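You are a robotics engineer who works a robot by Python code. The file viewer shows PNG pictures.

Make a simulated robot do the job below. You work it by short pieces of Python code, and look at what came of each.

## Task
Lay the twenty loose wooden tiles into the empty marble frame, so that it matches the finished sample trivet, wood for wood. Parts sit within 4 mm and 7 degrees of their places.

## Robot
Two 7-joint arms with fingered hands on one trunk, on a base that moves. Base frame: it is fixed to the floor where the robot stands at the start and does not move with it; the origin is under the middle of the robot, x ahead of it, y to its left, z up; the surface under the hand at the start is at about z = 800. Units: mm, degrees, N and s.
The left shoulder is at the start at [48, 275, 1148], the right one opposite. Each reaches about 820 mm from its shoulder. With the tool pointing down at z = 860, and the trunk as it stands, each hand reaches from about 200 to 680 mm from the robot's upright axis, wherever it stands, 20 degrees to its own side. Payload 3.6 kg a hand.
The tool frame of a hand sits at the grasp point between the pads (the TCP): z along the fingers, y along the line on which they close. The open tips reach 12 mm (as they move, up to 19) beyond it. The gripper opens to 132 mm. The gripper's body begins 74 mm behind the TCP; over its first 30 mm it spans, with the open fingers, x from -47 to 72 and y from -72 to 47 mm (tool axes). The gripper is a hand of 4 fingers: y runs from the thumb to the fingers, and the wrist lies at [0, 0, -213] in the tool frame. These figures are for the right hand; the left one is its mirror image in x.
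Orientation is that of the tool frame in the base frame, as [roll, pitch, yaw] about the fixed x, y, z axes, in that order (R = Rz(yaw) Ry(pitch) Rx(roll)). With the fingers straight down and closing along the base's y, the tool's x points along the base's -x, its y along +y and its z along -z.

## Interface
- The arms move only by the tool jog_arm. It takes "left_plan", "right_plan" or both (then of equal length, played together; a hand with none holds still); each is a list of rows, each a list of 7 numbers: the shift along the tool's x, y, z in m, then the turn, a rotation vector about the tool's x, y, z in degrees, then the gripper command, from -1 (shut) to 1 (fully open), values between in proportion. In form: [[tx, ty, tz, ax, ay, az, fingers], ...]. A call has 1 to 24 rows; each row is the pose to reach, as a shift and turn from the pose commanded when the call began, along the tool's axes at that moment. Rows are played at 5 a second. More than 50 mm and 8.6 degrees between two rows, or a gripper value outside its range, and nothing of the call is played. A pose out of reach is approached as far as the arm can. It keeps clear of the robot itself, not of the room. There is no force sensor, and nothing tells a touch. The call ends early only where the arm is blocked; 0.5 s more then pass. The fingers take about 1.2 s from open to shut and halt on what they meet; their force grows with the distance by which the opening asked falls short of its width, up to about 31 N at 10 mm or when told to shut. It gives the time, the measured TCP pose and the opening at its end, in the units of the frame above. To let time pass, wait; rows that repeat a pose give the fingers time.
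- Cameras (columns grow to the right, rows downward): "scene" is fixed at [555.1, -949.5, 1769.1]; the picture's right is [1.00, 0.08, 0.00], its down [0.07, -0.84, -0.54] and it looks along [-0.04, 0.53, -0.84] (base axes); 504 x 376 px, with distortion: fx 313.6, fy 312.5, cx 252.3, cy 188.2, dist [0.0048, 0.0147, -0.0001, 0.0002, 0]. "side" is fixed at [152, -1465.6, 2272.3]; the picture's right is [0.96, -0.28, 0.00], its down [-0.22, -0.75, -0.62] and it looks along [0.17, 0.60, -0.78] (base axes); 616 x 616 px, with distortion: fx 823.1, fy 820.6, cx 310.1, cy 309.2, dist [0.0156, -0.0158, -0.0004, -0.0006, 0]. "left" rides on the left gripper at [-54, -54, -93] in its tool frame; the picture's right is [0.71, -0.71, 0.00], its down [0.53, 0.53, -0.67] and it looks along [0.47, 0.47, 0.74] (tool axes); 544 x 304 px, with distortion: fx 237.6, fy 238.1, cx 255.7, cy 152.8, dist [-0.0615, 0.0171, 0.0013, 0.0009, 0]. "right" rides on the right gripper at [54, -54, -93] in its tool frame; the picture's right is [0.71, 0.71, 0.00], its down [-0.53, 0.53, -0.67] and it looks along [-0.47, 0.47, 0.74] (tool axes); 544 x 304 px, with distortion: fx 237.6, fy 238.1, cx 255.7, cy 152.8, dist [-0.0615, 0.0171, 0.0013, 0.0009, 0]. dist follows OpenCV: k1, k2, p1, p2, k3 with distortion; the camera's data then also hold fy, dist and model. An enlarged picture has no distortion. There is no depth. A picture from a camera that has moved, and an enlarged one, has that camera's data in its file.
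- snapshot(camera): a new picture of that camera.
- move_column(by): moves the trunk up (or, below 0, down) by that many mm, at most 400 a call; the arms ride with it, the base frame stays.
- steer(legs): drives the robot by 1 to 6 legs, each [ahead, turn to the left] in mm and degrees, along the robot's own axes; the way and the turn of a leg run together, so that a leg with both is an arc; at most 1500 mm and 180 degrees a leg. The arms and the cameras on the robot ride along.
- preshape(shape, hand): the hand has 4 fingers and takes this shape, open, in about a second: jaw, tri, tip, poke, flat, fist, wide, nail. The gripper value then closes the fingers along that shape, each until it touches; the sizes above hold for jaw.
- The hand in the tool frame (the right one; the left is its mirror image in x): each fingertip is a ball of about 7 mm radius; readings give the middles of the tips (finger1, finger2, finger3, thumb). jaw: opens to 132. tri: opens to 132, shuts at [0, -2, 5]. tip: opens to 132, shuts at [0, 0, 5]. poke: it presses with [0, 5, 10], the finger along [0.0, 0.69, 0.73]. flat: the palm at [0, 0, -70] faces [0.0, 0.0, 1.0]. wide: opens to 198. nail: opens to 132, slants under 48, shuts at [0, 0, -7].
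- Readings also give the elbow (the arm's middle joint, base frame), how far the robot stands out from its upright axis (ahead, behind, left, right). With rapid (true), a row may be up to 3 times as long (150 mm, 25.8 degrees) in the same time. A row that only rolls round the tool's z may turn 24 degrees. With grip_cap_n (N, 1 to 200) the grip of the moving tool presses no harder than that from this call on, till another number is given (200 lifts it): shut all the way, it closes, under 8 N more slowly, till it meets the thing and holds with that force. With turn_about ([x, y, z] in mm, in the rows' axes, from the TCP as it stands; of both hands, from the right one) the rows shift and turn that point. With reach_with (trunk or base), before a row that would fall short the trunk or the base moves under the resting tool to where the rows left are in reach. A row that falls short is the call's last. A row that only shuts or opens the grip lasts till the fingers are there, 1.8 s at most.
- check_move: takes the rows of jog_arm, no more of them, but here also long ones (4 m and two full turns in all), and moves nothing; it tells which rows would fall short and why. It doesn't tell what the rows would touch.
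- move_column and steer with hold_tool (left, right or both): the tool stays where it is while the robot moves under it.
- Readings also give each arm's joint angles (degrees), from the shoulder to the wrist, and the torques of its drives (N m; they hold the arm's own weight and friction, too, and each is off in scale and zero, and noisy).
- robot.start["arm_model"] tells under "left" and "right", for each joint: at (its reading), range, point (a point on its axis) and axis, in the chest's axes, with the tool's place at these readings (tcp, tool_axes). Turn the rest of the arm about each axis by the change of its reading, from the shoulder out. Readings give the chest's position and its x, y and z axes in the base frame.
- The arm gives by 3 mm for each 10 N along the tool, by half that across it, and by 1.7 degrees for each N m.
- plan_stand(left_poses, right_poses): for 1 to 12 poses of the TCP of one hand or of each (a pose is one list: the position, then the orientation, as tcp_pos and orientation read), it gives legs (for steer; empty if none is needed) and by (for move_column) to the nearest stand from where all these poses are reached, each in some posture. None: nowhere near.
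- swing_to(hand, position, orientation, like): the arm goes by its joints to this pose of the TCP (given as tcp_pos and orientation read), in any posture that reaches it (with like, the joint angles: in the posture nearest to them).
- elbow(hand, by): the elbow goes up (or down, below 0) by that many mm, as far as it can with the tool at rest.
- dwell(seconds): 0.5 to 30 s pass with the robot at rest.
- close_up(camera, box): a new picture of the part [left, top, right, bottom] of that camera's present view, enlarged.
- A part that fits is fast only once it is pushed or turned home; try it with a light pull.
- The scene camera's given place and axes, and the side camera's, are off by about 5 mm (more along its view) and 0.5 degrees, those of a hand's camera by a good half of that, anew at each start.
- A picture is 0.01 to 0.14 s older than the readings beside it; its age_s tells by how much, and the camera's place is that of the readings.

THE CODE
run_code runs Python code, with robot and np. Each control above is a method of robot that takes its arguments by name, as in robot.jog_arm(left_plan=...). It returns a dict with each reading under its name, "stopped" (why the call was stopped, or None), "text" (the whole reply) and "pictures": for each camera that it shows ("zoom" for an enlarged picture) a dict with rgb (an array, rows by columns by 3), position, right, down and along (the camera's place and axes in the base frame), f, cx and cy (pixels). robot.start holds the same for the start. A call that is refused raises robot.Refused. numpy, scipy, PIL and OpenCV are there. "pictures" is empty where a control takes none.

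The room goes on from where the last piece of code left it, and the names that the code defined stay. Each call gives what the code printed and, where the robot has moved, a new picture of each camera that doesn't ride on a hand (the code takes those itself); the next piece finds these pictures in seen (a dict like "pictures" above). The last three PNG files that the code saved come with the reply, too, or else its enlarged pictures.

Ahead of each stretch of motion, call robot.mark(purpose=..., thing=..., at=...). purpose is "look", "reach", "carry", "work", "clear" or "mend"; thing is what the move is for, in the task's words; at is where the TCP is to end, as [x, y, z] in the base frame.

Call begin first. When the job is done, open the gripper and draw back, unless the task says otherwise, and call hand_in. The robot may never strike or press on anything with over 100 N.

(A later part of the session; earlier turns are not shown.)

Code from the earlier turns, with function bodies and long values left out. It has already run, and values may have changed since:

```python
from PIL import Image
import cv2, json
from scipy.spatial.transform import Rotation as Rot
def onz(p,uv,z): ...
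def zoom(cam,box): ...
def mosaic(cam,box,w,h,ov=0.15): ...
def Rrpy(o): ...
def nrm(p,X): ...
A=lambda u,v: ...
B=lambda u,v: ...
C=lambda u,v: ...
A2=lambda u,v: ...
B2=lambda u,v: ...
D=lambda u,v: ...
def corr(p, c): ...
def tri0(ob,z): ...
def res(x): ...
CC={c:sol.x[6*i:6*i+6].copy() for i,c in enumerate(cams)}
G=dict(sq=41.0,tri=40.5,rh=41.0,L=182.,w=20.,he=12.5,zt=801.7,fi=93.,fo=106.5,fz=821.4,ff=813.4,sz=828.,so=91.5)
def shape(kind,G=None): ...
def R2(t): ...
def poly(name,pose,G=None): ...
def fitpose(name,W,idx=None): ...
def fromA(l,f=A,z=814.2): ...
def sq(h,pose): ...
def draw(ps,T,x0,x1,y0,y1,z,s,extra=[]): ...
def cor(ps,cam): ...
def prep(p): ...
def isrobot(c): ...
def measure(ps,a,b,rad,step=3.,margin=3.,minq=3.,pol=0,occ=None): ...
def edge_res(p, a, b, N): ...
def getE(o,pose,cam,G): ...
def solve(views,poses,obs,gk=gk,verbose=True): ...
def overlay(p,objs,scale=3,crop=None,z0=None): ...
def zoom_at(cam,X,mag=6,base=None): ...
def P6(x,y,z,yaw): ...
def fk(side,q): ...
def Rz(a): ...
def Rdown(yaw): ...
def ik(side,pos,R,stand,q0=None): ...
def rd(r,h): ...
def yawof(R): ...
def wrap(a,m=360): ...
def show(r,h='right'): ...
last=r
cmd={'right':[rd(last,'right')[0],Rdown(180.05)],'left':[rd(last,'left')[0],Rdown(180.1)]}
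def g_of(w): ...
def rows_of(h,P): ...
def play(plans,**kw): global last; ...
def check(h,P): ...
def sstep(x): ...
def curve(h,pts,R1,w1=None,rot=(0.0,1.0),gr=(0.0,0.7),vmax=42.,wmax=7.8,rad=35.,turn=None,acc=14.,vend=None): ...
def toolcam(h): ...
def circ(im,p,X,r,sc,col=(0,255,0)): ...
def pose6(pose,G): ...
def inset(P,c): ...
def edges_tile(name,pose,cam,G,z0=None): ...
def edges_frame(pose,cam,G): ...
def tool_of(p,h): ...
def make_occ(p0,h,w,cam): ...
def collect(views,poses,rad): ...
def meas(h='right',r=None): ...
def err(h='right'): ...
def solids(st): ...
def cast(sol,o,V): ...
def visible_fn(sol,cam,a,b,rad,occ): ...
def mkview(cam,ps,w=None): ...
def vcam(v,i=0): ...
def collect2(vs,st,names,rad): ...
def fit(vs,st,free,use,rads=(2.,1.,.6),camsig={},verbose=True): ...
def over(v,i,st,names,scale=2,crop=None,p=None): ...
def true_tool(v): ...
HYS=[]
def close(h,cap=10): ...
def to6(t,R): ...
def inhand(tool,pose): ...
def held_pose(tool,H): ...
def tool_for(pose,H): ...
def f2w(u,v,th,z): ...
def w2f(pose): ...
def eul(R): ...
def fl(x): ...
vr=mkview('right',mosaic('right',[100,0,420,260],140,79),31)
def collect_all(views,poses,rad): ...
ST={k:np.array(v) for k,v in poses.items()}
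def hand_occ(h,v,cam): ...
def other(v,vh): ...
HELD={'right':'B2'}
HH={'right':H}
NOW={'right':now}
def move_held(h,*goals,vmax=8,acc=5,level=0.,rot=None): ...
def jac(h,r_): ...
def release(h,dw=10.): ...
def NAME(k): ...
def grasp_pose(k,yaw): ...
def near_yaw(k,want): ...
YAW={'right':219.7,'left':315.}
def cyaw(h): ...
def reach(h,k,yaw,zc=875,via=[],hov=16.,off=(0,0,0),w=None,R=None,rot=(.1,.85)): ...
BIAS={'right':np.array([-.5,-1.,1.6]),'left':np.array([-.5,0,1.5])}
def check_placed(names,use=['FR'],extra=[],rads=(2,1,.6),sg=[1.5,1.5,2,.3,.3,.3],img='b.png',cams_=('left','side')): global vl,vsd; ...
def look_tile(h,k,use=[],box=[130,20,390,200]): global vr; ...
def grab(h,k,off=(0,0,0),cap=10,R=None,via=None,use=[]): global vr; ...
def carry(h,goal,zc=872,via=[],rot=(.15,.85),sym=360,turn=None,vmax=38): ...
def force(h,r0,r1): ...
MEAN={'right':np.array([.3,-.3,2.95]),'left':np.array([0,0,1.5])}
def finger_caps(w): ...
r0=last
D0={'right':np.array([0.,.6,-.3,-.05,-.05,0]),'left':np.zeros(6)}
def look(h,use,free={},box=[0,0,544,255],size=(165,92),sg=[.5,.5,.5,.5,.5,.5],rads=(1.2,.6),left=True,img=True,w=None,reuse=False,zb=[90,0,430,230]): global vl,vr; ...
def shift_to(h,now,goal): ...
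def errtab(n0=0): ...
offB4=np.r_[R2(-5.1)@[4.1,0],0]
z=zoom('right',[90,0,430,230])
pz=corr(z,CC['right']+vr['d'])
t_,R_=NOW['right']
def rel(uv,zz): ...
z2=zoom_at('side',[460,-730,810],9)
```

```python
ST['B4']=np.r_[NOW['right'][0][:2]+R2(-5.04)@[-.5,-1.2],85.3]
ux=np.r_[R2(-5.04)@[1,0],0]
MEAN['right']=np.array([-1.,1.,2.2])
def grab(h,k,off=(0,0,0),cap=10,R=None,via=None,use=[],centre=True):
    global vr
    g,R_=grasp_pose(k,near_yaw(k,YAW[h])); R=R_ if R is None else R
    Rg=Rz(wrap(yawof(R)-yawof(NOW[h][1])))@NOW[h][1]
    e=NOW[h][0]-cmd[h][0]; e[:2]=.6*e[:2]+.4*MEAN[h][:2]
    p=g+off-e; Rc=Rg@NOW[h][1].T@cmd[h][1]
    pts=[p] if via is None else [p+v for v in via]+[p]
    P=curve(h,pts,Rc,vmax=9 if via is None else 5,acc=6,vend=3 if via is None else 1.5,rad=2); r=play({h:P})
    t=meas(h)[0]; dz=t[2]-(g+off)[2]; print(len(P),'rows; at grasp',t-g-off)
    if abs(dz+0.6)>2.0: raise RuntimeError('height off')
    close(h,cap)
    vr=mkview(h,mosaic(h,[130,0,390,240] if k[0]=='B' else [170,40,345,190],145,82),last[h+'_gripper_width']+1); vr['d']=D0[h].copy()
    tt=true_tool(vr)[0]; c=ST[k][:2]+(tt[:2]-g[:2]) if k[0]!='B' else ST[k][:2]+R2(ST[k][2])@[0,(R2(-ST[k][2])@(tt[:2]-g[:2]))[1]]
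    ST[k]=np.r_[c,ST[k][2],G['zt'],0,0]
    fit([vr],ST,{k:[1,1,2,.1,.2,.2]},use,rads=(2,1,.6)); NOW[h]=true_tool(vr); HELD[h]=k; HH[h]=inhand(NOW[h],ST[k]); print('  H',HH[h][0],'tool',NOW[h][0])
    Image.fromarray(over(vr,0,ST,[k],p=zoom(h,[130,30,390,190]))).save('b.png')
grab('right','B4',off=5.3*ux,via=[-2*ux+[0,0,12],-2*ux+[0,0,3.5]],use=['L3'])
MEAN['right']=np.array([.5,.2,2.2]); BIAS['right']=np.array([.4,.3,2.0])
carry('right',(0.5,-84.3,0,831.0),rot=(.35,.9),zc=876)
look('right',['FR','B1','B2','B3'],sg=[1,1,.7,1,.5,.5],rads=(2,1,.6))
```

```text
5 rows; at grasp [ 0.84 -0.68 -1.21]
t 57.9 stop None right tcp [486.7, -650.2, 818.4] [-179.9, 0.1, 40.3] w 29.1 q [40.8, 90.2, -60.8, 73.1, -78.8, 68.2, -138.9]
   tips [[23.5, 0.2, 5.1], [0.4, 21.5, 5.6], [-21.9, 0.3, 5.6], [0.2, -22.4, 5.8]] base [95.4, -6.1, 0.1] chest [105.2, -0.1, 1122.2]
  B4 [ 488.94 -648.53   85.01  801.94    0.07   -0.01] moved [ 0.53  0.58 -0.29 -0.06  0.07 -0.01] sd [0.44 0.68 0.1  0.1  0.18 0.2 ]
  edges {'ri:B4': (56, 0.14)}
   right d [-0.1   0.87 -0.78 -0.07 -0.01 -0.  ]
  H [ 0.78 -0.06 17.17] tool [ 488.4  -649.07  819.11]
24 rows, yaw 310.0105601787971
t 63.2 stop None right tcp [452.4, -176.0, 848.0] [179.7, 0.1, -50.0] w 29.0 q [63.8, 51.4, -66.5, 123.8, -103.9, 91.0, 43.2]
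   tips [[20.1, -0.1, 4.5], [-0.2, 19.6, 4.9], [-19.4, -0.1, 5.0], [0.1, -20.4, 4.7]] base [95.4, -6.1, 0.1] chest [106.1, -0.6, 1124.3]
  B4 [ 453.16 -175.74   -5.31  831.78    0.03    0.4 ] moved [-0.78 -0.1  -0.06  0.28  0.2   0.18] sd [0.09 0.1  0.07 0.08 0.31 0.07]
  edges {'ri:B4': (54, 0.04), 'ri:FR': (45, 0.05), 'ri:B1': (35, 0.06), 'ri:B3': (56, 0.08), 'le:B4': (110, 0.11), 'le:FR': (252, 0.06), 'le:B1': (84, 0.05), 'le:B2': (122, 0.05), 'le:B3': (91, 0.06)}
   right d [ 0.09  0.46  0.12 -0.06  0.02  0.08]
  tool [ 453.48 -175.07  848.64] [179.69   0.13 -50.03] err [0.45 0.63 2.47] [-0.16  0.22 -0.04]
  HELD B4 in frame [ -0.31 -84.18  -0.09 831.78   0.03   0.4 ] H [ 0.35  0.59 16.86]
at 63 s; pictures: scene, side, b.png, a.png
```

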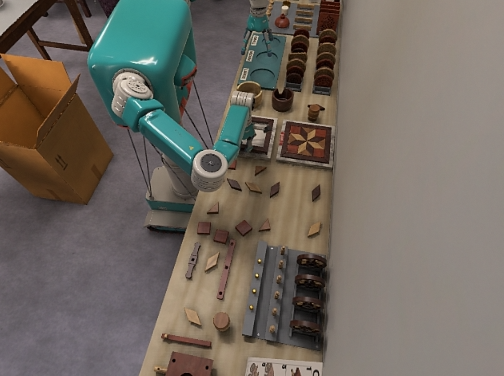

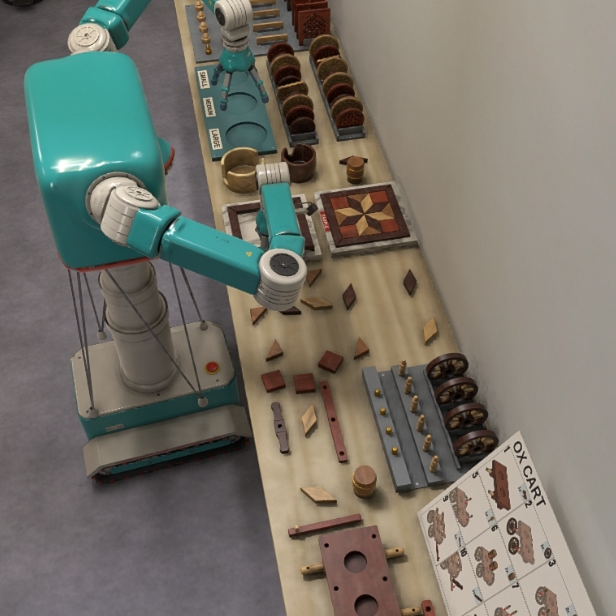

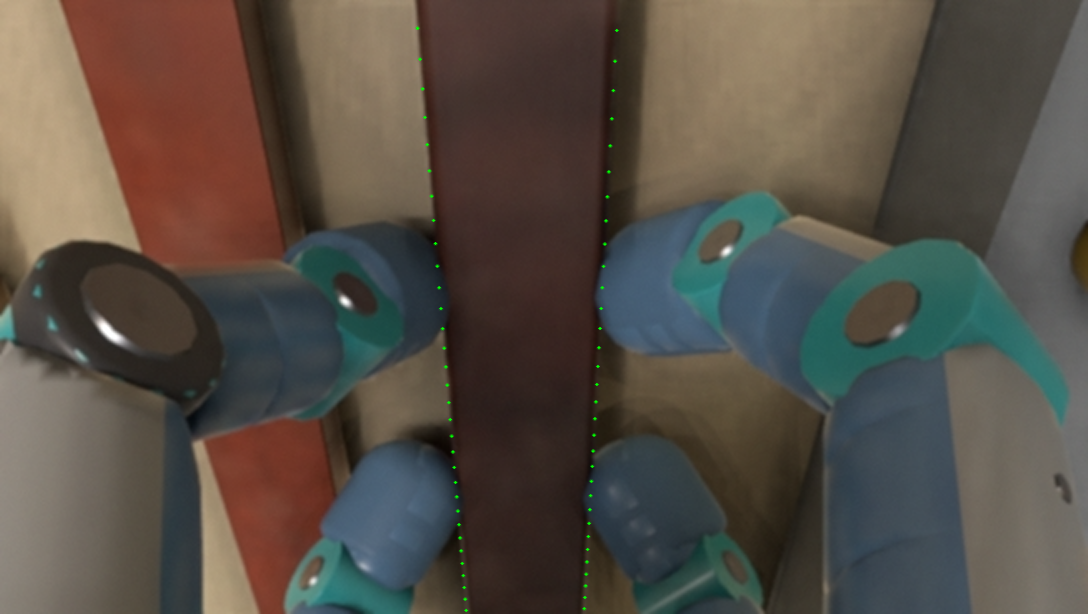

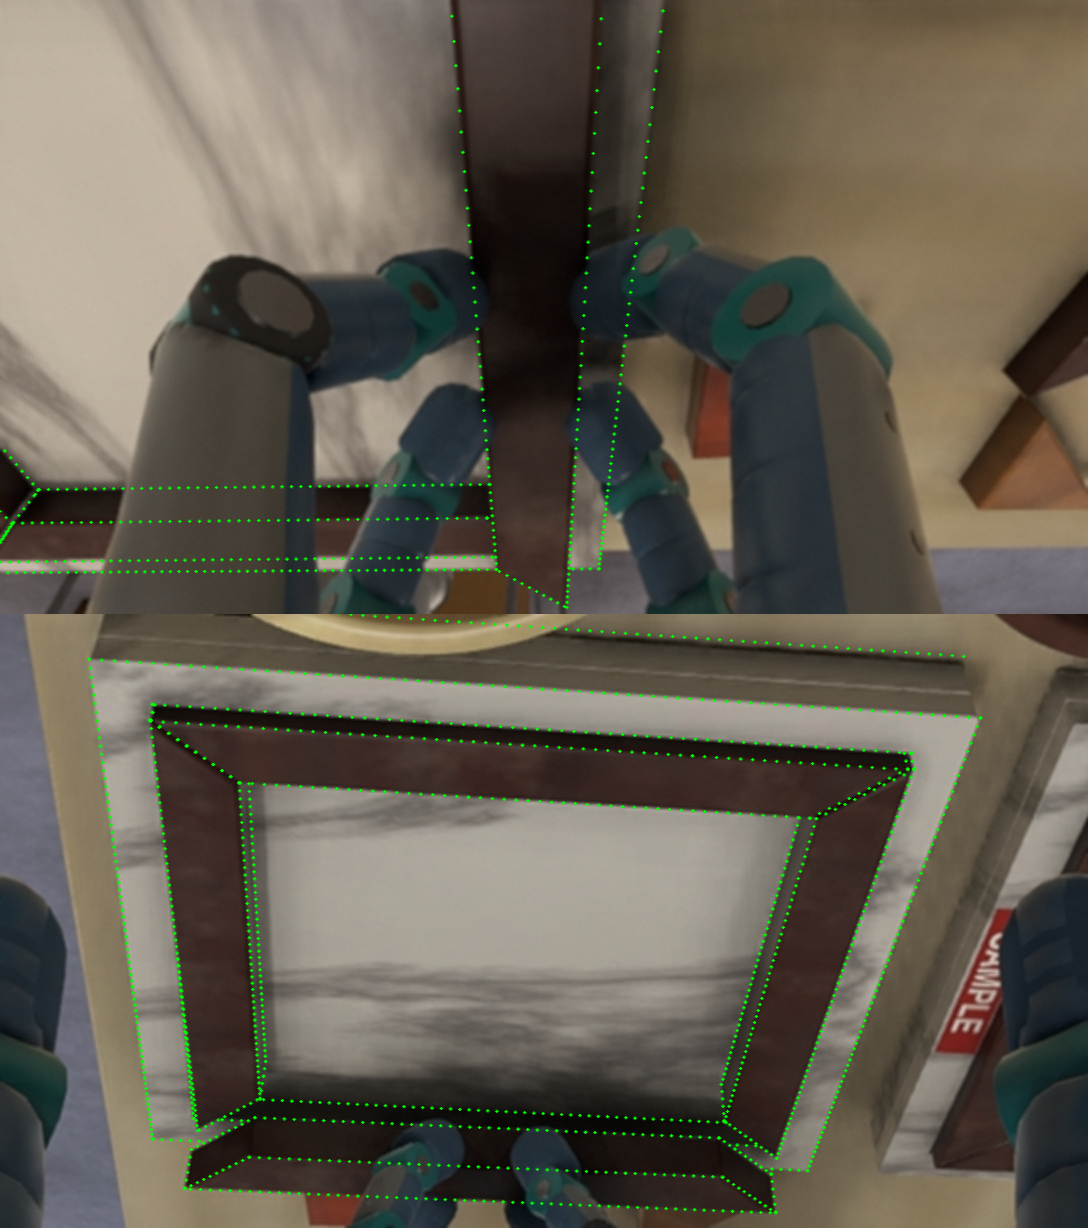

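```python
r0=last
r=move_held('right',(0.5,-83.8,0,826.0),(0.2,-81.6,0,823.9),vmax=2.5,acc=2,vend=None) if False else move_held('right',(0.5,-83.8,0,826.0),(0.2,-81.6,0,823.9),vmax=2.5,acc=2)
print('F',force('right',r0,last))
look('right',['FR','B2','B3'],free={'B1':[.8,.5,.6,0,0,0]})
```

```text
4 rows; torques [13.86, 2.59, 4.0, 1.73, 0.04, 0.07, 0.0] tips [[20.1, -0.1, 4.5], [-0.2, 19.6, 4.9], [-19.4, -0.1, 5.0], [0.1, -20.4, 4.7]]
F [-0.32 -0.24  1.9 ]
  B1 [379.72 -83.3  -94.87 814.64  -0.16   0.07] moved [-0.3   0.29 -0.23 -0.    0.   -0.  ] sd [0.05 0.16 0.04 0.   0.   0.  ]
  B4 [ 453.3  -173.16   -5.22  824.21    0.27    0.37] moved [-0.14  0.02  0.02  0.29  0.27 -0.03] sd [0.1  0.1  0.07 0.08 0.32 0.07]
  edges {'ri:B1': (37, 0.05), 'ri:B4': (55, 0.1), 'ri:FR': (46, 0.04), 'ri:B3': (52, 0.05), 'le:B1': (93, 0.03), 'le:B4': (99, 0.09), 'le:FR': (211, 0.07), 'le:B2': (122, 0.05), 'le:B3': (91, 0.06)}
   right d [ 0.66  1.   -0.3  -0.1   0.    0.08]
  tool [ 453.72 -172.46  840.89] [179.66   0.08 -50.01] err [-0.04  0.61  2.57] [-0.23  0.21 -0.11]
  HELD B4 in frame [ -0.41 -81.6   -0.01 824.21   0.27   0.37] H [ 0.29  0.67 16.68]
   B1 [-81.84   1.21 -89.65 814.64  -0.16   0.07]
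at 64 s; pictures: scene, side, a.png
```

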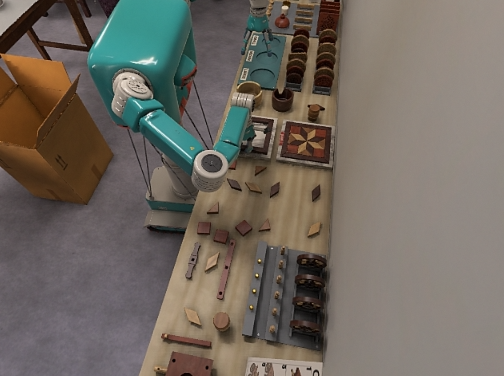

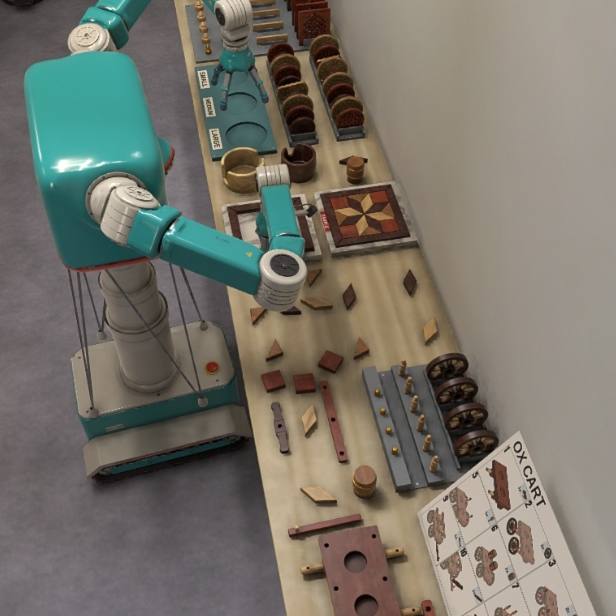

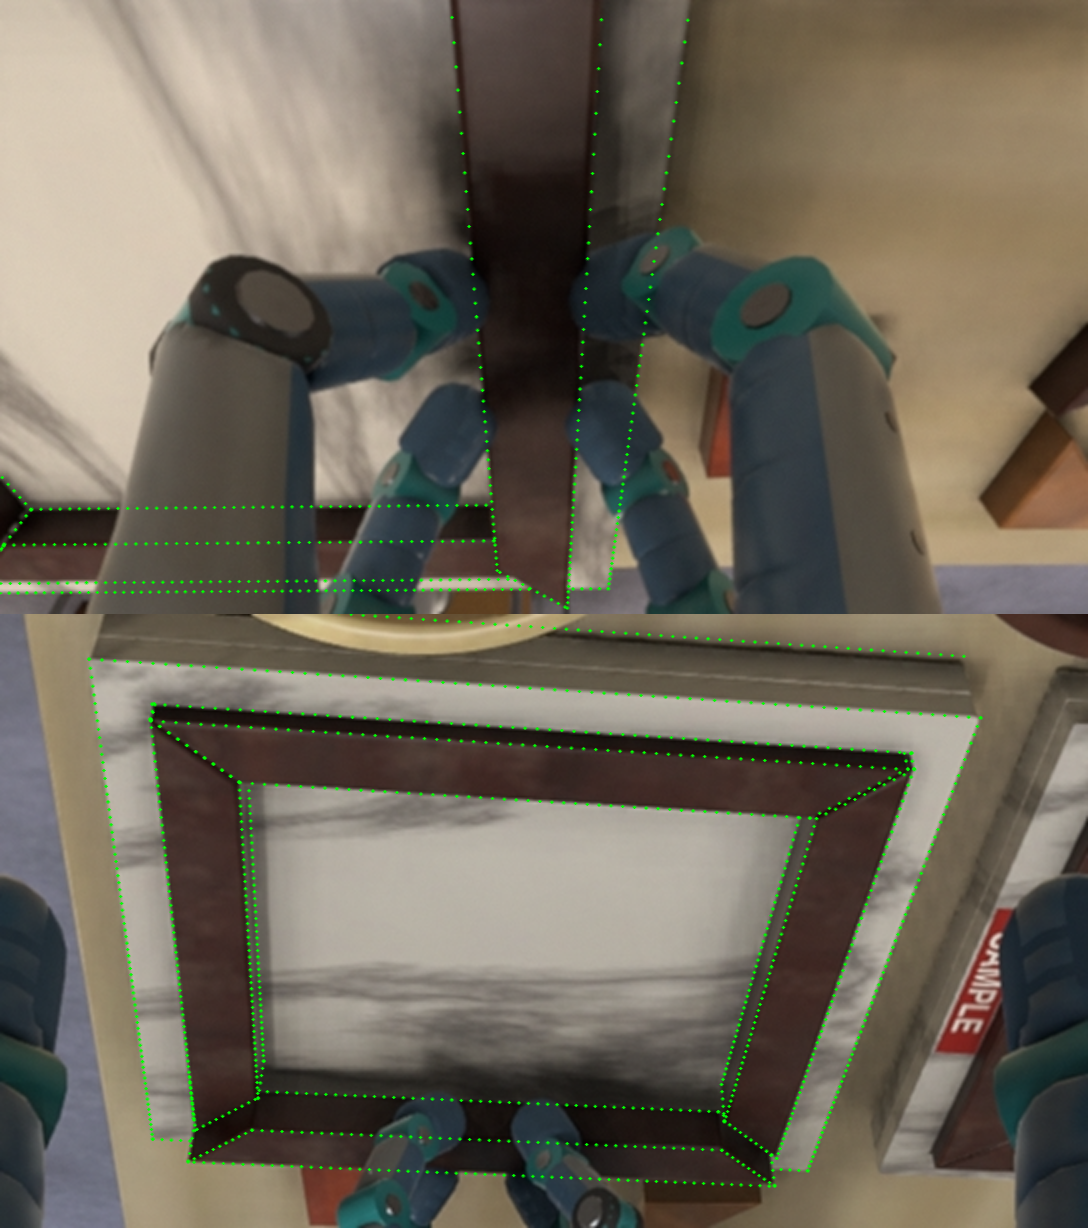

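```python
def move_held(h,*goals,vmax=8,acc=5,level=0.,rot=None,**kw):
    pts=[]; tilt=ST[HELD[h]][4:6]*(1-level)
    for g_ in goals:
        q=f2w(*g_); q[2]=ST[HELD[h]][2]+wrap(q[2]-ST[HELD[h]][2],{'S':90,'D':180,'L':180}.get(HELD[h][0],360)); q[4:6]=tilt
        p,R=shift_to(h,NOW[h],tool_for(q,HH[h])); pts.append(p)
    P=curve(h,pts,R,rad=1.5,vmax=vmax,acc=acc,rot=rot or (0,.6 if len(goals)==1 else .4))
    r=play({h:P},**kw); print(len(P),'rows; w',r[h+'_gripper_width'],'tips',r[h+'_fingertips']); return r
r=move_held('right',(-0.1,-81.6,0,820.5),(-0.1,-83.0,0,818.5),vmax=1.8,acc=2,grip_cap_n=4)
print('F',force('right',r0,last))
look('right',['FR','B2','B3','B1'])
```

```text
4 rows; w 30.4 tips [[20.9, 0.9, 4.9], [0.2, 22.0, 5.7], [-21.3, 0.2, 4.8], [0.1, -20.5, 5.5]]
F [-0.76 -0.24  2.04]
  B4 [ 453.7  -173.73   -5.19  817.74    0.87    0.19] moved [ 0.14  0.12 -0.   -0.45  0.55 -0.29] sd [0.15 0.1  0.07 0.1  0.34 0.08]
  edges {'ri:B4': (58, 0.09), 'ri:FR': (49, 0.05), 'ri:B3': (47, 0.04), 'ri:B1': (38, 0.05), 'le:B4': (86, 0.07), 'le:FR': (211, 0.07), 'le:B2': (123, 0.05), 'le:B3': (91, 0.06), 'le:B1': (93, 0.07)}
   right d [ 0.51  0.96  0.1  -0.07  0.07  0.08]
  tool [ 454.03 -173.17  834.91] [179.61   0.18 -49.98] err [0.41 1.24 2.25] [-0.18  0.32 -0.09]
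  HELD B4 in frame [  0.05 -82.12   0.02 817.74   0.87   0.19] H [ 0.27  0.5  17.17]
at 66 s; pictures: scene, side, a.png
```

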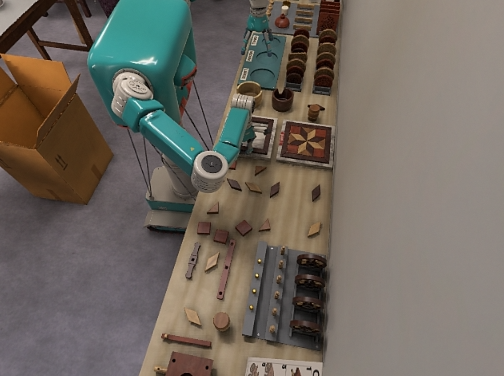

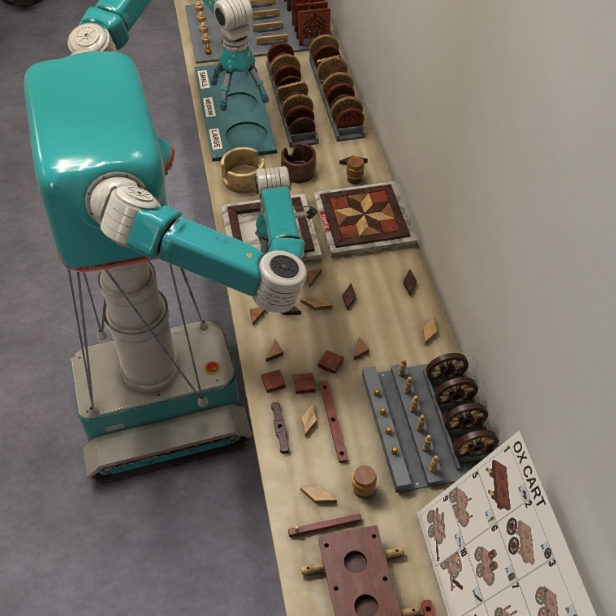

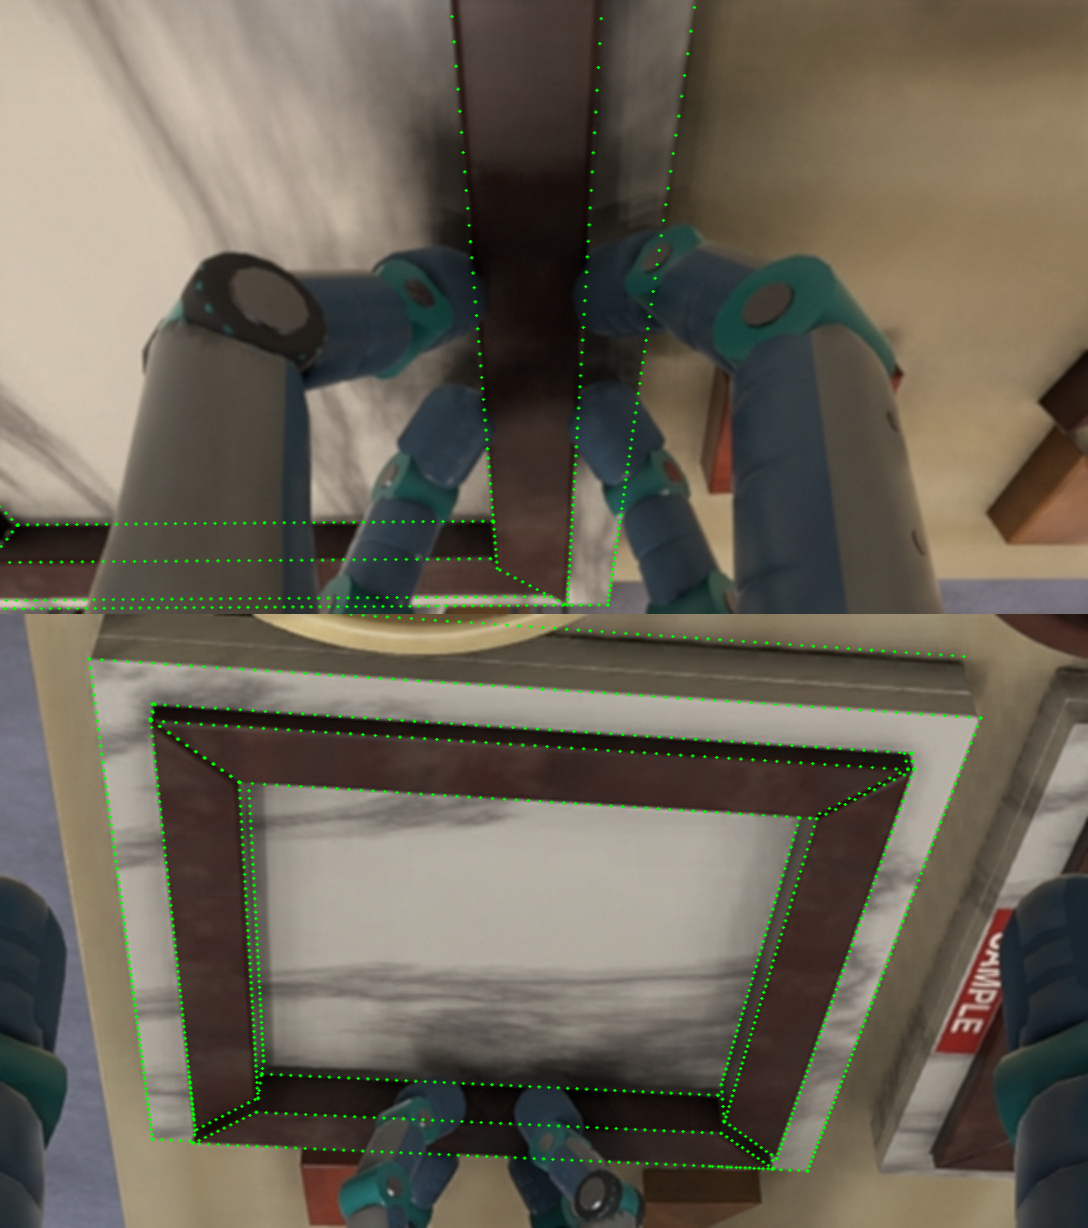

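```python
GZ=17.3; BIAS['right']=np.array([.4,.2,2.3])
release('right')
vy=np.r_[R2(-5.2)@[0,1],0]
reach('right','S1',near_yaw('S1',270),w=47.5,off=-1.0*vy,zc=862,rot=(.2,.9))
look_tile('right','S1',['FR'],box=[100,0,420,240])
check_placed(['B1','B2','B3','B4'],cams_=('left',),sg=[1,1,.6,.2,.2,.2])
```

```text
9 rows
t 68.9 stop None right tcp [408.0, -242.1, 834.4] [180.0, -0.2, -91.4] w 47.7 q [53.9, 64.6, -63.1, 135.8, -107.1, 88.6, 81.9]
   tips [[29.6, 0.3, 5.2], [-0.3, 30.0, 4.9], [-29.8, 0.0, 4.4], [-0.7, -30.2, 4.7]] base [95.4, -6.1, 0.1] chest [105.7, 0.2, 1121.3]
  S1 [ 409.59 -240.     -1.11] moved [ 0.6  -0.65  0.11] sd [0.17 0.14 0.27]
  edges {'ri:S1': (68, 0.07), 'ri:FR': (41, 0.03)}
   right d [-0.53  1.69 -0.06 -0.15 -0.05  0.06]
  tool [ 408.7  -240.84  834.81] [179.92  -0.04 -91.26] err [ 0.2  -0.29  1.81]
  B1 [379.59 -83.07 -95.   814.65  -0.15   0.1 ] moved [-0.13  0.23 -0.14  0.01  0.01  0.02] sd [0.1  0.34 0.05 0.19 0.11 0.2 ]
  B2 [543.55 -98.81  84.75 814.63  -0.17  -0.44] moved [-0.06 -0.29 -0.05  0.03 -0.07 -0.05] sd [0.08 0.35 0.05 0.19 0.11 0.19]
  B3 [468.17  -9.53 174.73 814.71   0.17  -0.  ] moved [ 0.12  0.01 -0.03 -0.01  0.1   0.  ] sd [0.14 0.21 0.21 0.18 0.18 0.18]
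  B4 [ 453.86 -174.18   -5.15  814.52    0.06   -0.02] moved [ 0.15 -0.45  0.04  0.01  0.06 -0.02] sd [0.49 0.33 0.3  0.19 0.18 0.17]
  edges {'le:B1': (92, 0.03), 'le:B2': (118, 0.05), 'le:B3': (90, 0.06), 'le:B4': (124, 0.05), 'le:FR': (255, 0.06)}
  PLACED B1 [-82.     1.42 -89.79 814.65  -0.15   0.1 ]
  PLACED B2 [ 82.71   0.65  89.96 814.63  -0.17  -0.44]
  PLACED B3 [ -0.46  82.71 179.94 814.71   0.17  -0.  ]
  PLACED B4 [  0.24 -82.56   0.06 814.52   0.06  -0.02]
at 69 s; pictures: scene, side, a.png, b.png
```

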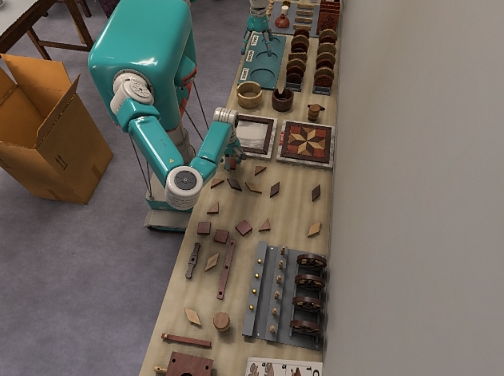

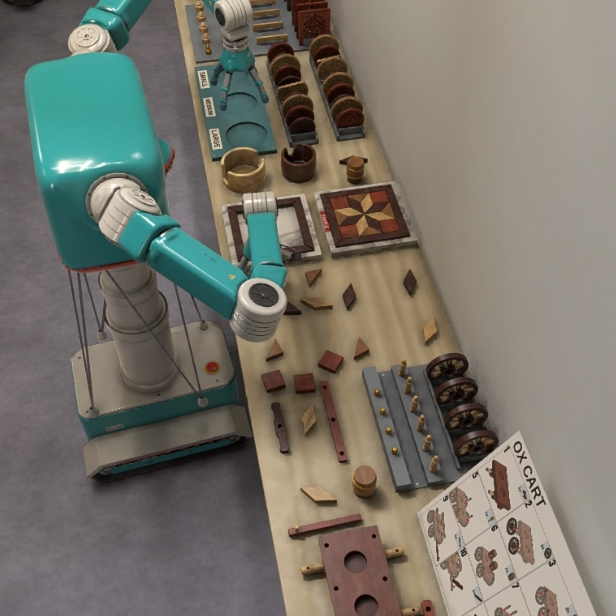

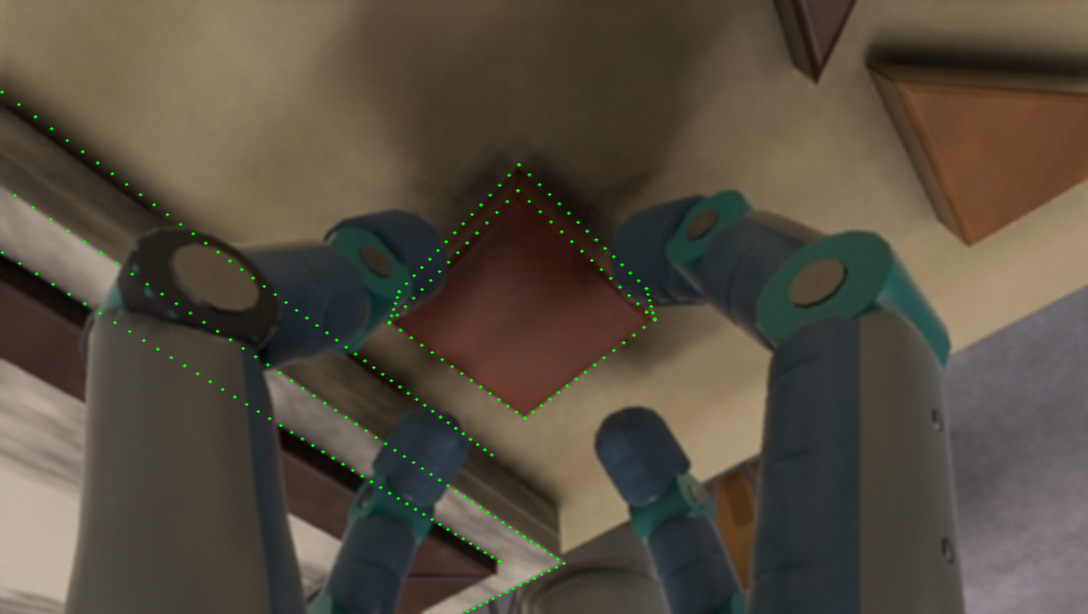

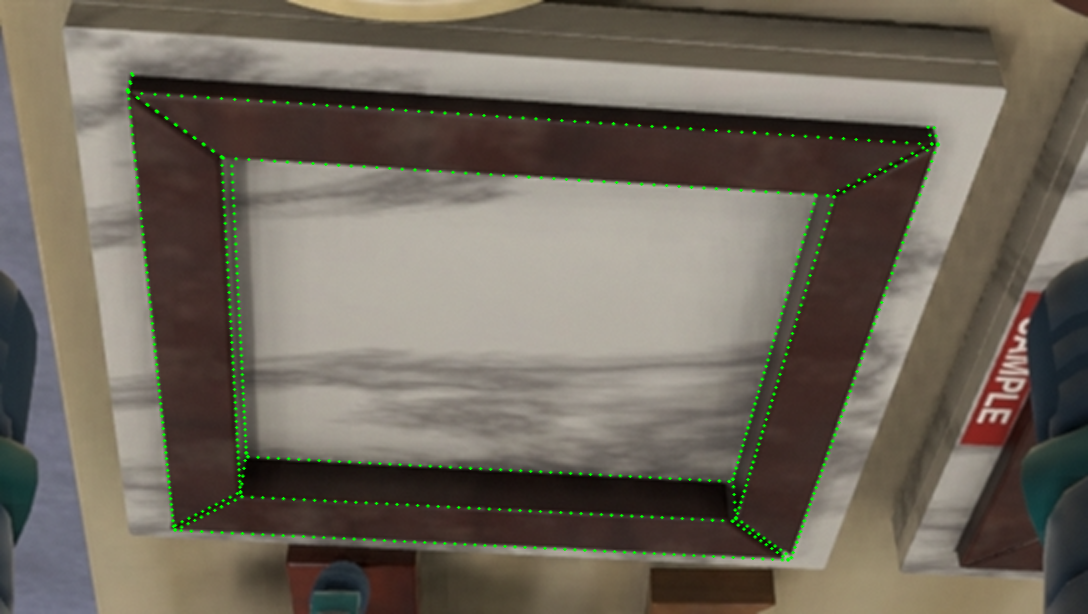

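```python
D0['right']=np.array([0.,.9,-.2,-.08,-.04,0.02]); MEAN['right']=np.array([.3,.3,2.2])
grab('right','S1',off=-2.6*vy,via=[1.4*vy+[0,0,3.5]],use=['FR'],cap=8)
carry('right',(-49.3,-49.5,0,831.2),sym=90,zc=860)
BB=['B1','B2','B3','B4']
look('right',['FR']+BB,sg=[.8,.8,1.5,.6,1,1],rads=(1.5,1,.6))
```

```text
4 rows; at grasp [ 1.1  -1.15  0.15]
t 71.3 stop None right tcp [410.6, -243.6, 819.6] [180.0, -0.2, -91.4] w 39.3 q [52.3, 64.2, -64.3, 134.4, -109.5, 87.4, 80.7]
   tips [[25.1, -0.1, 5.5], [-0.1, 25.3, 4.3], [-24.6, 0.4, 5.0], [0.0, -24.2, 4.0]] base [95.4, -6.1, 0.1] chest [105.6, 0.1, 1121.4]
  S1 [ 409.85 -244.24   -1.53  802.01    0.06    0.04] moved [-0.   -0.53 -0.42  0.01  0.06  0.04] sd [0.45 0.35 0.29 0.1  0.19 0.19]
  edges {'ri:S1': (58, 0.07), 'ri:FR': (3, 0.47)}
   right d [-0.43  0.45  0.08 -0.03 -0.03 -0.01]
  H [ 0.6   0.42 17.85] tool [ 410.32 -243.58  819.86]
10 rows, yaw 265.0661762522217
t 73.6 stop None right tcp [407.9, -134.0, 848.0] [179.7, -0.3, -94.9] w 33.9 q [62.5, 42.9, -65.9, 129.3, -106.7, 97.1, 99.9]
   tips [[22.2, 0.4, 4.5], [0.2, 14.2, 1.5], [-22.1, -0.6, 3.7], [-0.2, -17.1, 2.4]] base [95.4, -6.1, 0.1] chest [105.6, 0.2, 1121.4]
  S1 [ 408.37 -136.14   -7.41  830.32    1.34    0.71] moved [ 0.04 -0.97 -2.15  0.42  1.41  0.6 ] sd [0.13 0.14 0.35 0.15 0.44 0.62]
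  edges {'ri:S1': (17, 0.09), 'ri:FR': (55, 0.05), 'ri:B1': (26, 0.11), 'ri:B2': (6, 0.03), 'ri:B3': (40, 0.11), 'ri:B4': (13, 0.08), 'le:S1': (29, 0.24), 'le:FR': (228, 0.07), 'le:B1': (80, 0.03), 'le:B2': (115, 0.05), 'le:B3': (90, 0.05), 'le:B4': (71, 0.1)}
   right d [ 0.18  0.84 -0.21 -0.04  0.03 -0.  ]
  tool [ 408.98 -134.51  847.82] [179.77  -0.34 -94.98] err [1.36 1.8  1.07] [-0.07  0.15 -0.04]
  HELD S1 in frame [-48.51 -48.8   -2.2  830.32   1.34   0.71] H [ 1.57  0.4  17.5 ]
at 78 s; pictures: scene, side, b.png, a.png
```

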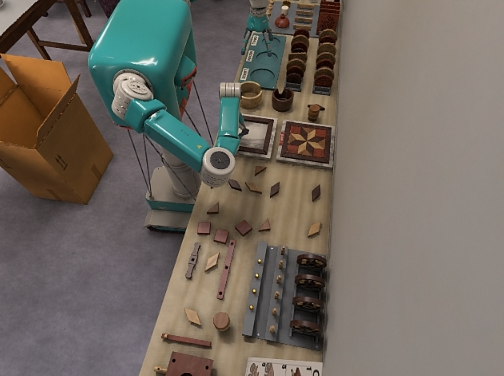

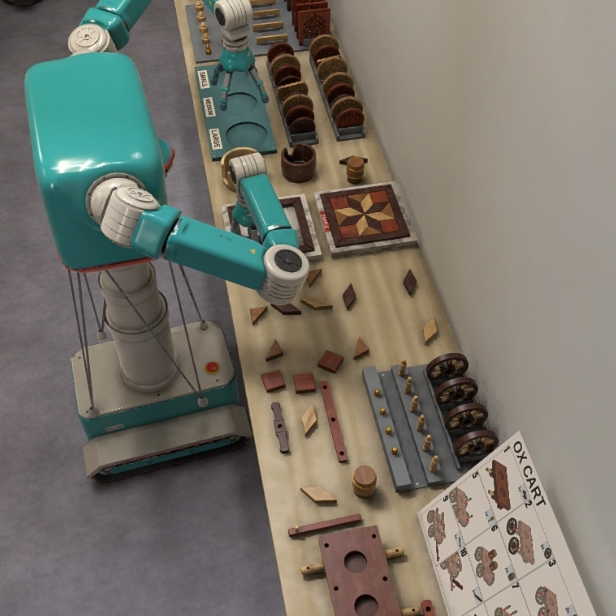

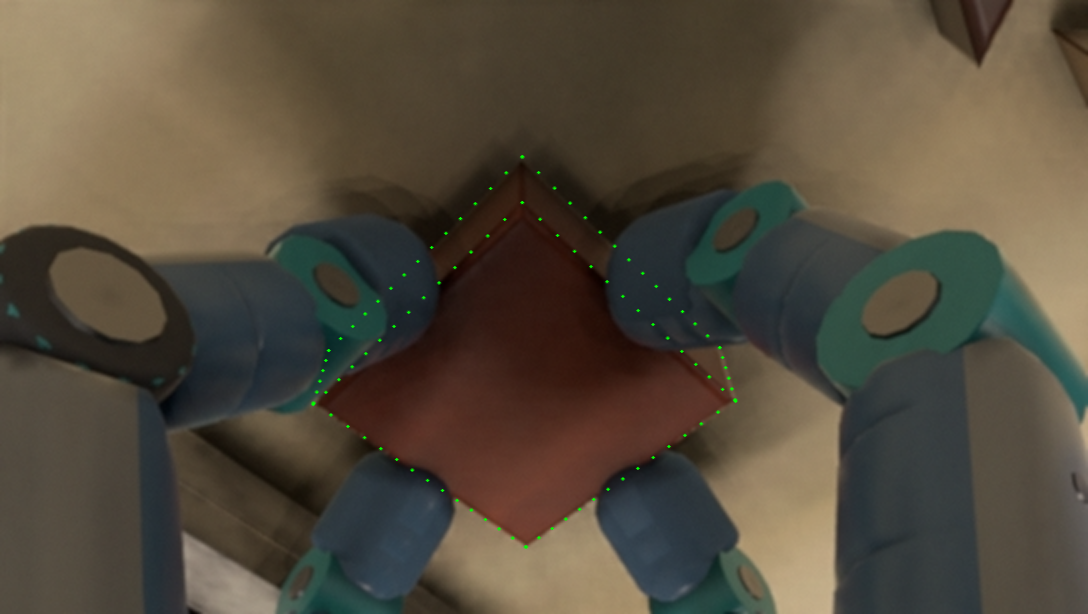

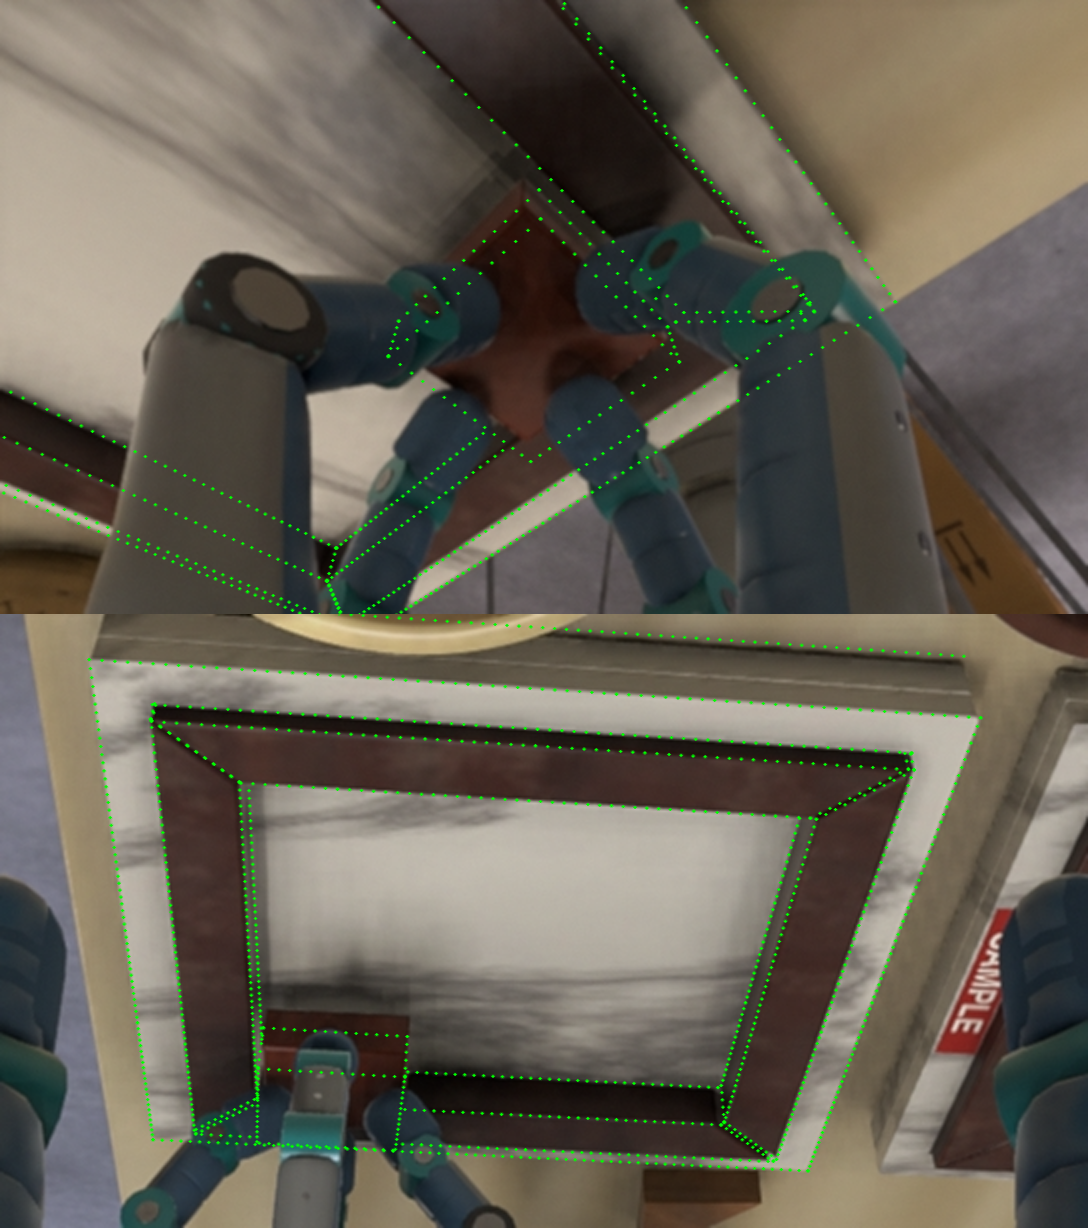

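```python
a=zoom('right',[130,30,390,200]); b=zoom('left',[195,190,275,235]); 
Image.fromarray(np.vstack([cv2.resize(q['rgb'],None,fx=2,fy=2,interpolation=cv2.INTER_CUBIC) for q in(a,b)])).save('a.png')
s=robot.snapshot(camera='right'); print(s['text'])
```

```text
taken
at 81 s; pictures: a.png
```

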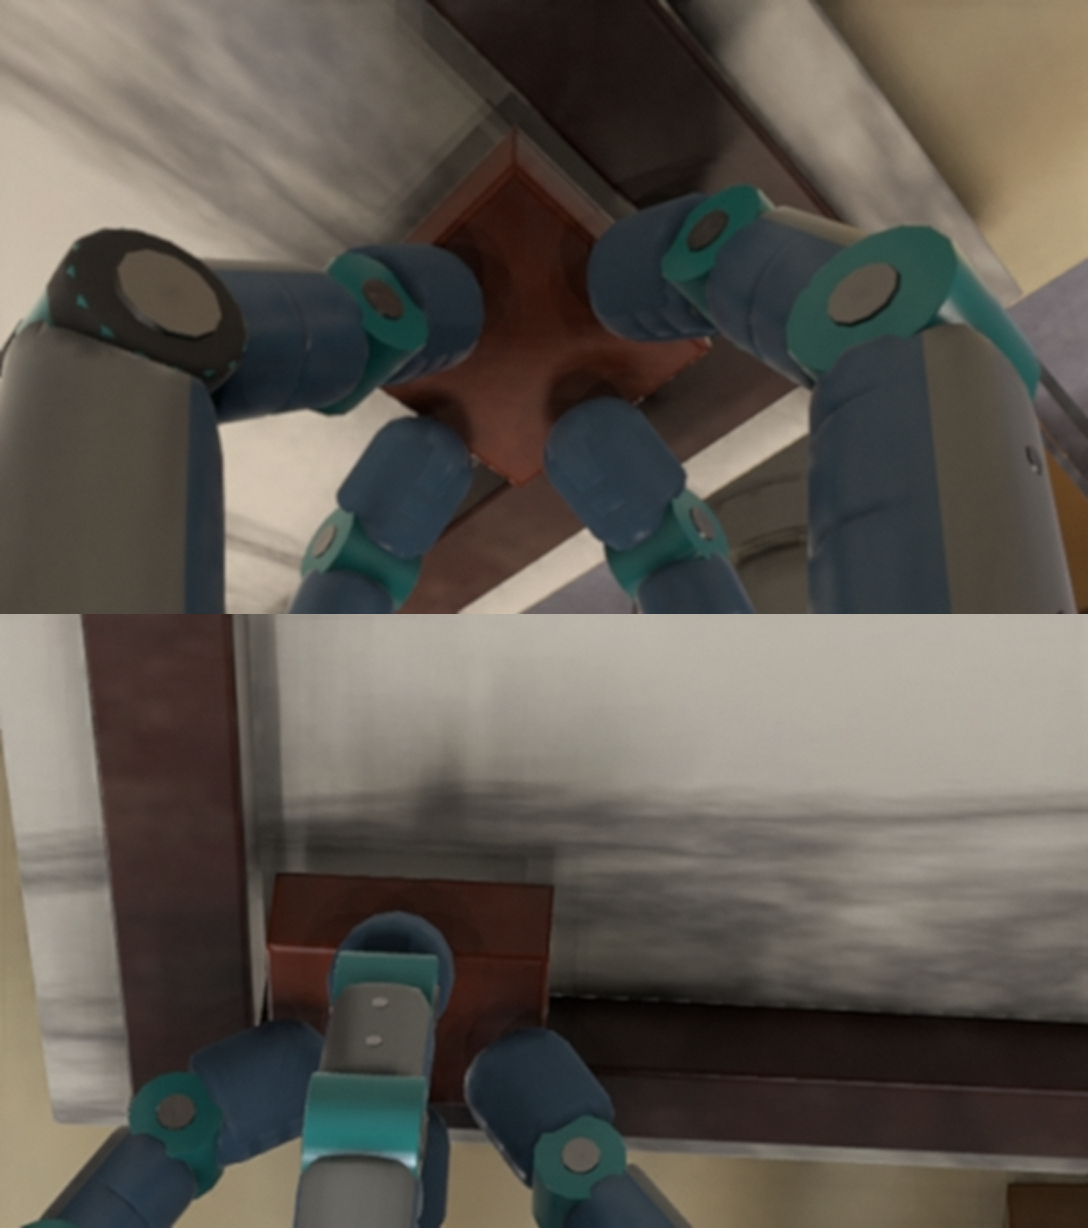

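```python
HH['right']=(np.array([0.6,.4,23.3]),Rdown(0).T@Rz(0) if False else HH['right'][1])
q=held_pose(NOW['right'],HH['right']); q[2]=-5.5; q[4:]=0; HH['right']=inhand(NOW['right'],q)
look('right',['FR']+BB,sg=[1.5,1.5,2,2,3,3],rads=(2.5,1.5,1,.6),w=30,zb=[130,30,390,200])
```

```text
S1 [ 409.75 -135.42   -5.26  824.72    0.12    0.68] moved [ 1.29 -0.09  0.26 -0.04  0.1   0.74] sd [0.1  0.12 0.24 0.12 0.4  0.35]
  edges {'ri:S1': (37, 0.07), 'ri:FR': (56, 0.05), 'ri:B1': (24, 0.08), 'ri:B2': (7, 0.03), 'ri:B3': (40, 0.1), 'ri:B4': (13, 0.08), 'le:S1': (42, 0.05), 'le:FR': (233, 0.07), 'le:B1': (82, 0.03), 'le:B2': (115, 0.05), 'le:B3': (90, 0.05), 'le:B4': (74, 0.09)}
   right d [ 0.48  1.    0.02 -0.01 -0.02 -0.  ]
  tool [ 408.86 -134.64  847.99] [179.87  -0.31 -95.  ] err [1.24 1.67 1.24] [-0.05  0.05 -0.07]
  HELD S1 in frame [-47.21 -47.97  -0.05 824.72   0.12   0.68] H [ 0.57 -1.   23.27]
at 87 s; pictures: a.png
```

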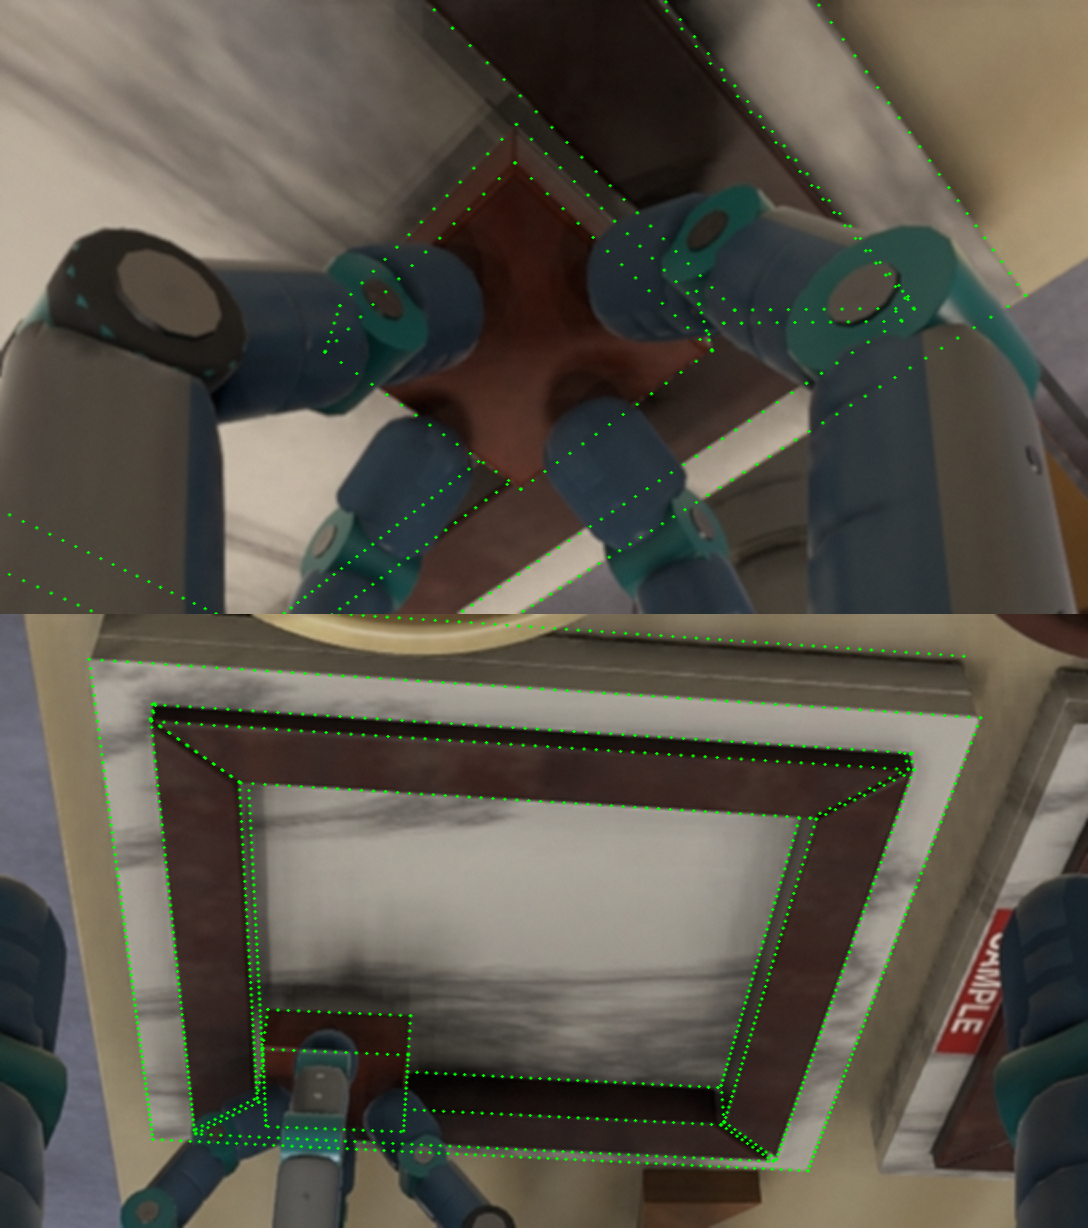

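```python
r0=last
r=move_held('right',(-50.3,-50.5,0,819.5),(-52.4,-52.4,0,818.0),vmax=2.5,acc=2)
print('F',force('right',r0,last))
look('right',['FR','B2','B3'],free={'B1':[.6,.3,.4,0,0,0],'B4':[.3,.4,.3,0,0,0]},sg=[1.5,1.5,2,2,3,3],rads=(2,1,.6),w=30,zb=[130,30,390,200])
```

```text
5 rows; w 33.9 tips [[22.2, 0.4, 4.5], [0.2, 14.2, 1.5], [-22.1, -0.6, 3.7], [-0.2, -17.1, 2.4]]
F [-2.63 -1.66 -0.42]
  B1 [378.98 -82.98 -95.03 814.65  -0.15   0.1 ] moved [-0.6   0.1  -0.02 -0.   -0.   -0.  ] sd [0.05 0.27 0.05 0.   0.   0.  ]
  B4 [ 453.86 -174.46   -5.08  814.52    0.06   -0.02] moved [-0.   -0.28  0.07 -0.    0.   -0.  ] sd [0.29 0.09 0.11 0.   0.   0.  ]
  S1 [ 404.83 -139.32   -4.54  818.88   -0.71   -0.01] moved [-0.44 -0.08  0.68 -0.07 -1.02 -0.76] sd [0.13 0.2  0.35 0.15 0.56 0.42]
  edges {'ri:B1': (26, 0.05), 'ri:B4': (14, 0.05), 'ri:S1': (29, 0.08), 'ri:FR': (50, 0.04), 'ri:B3': (36, 0.08), 'le:B1': (72, 0.06), 'le:B4': (77, 0.1), 'le:S1': (33, 0.07), 'le:FR': (234, 0.06), 'le:B2': (121, 0.05), 'le:B3': (89, 0.05)}
   right d [ 0.19  1.01 -0.41 -0.02 -0.09 -0.08]
  tool [ 403.83 -138.53  842.09] [179.88  -0.11 -95.03] err [1.59 1.43 2.13] [ 0.15  0.02 -0.14]
  HELD S1 in frame [-51.75 -52.3    0.67 818.88  -0.71  -0.01] H [ 0.66 -1.11 23.21]
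   B1 [-82.61   1.47 -89.82 814.65  -0.15   0.1 ]
   B4 [  0.26 -82.83   0.13 814.52   0.06  -0.02]
at 94 s; pictures: scene, side, a.png
```

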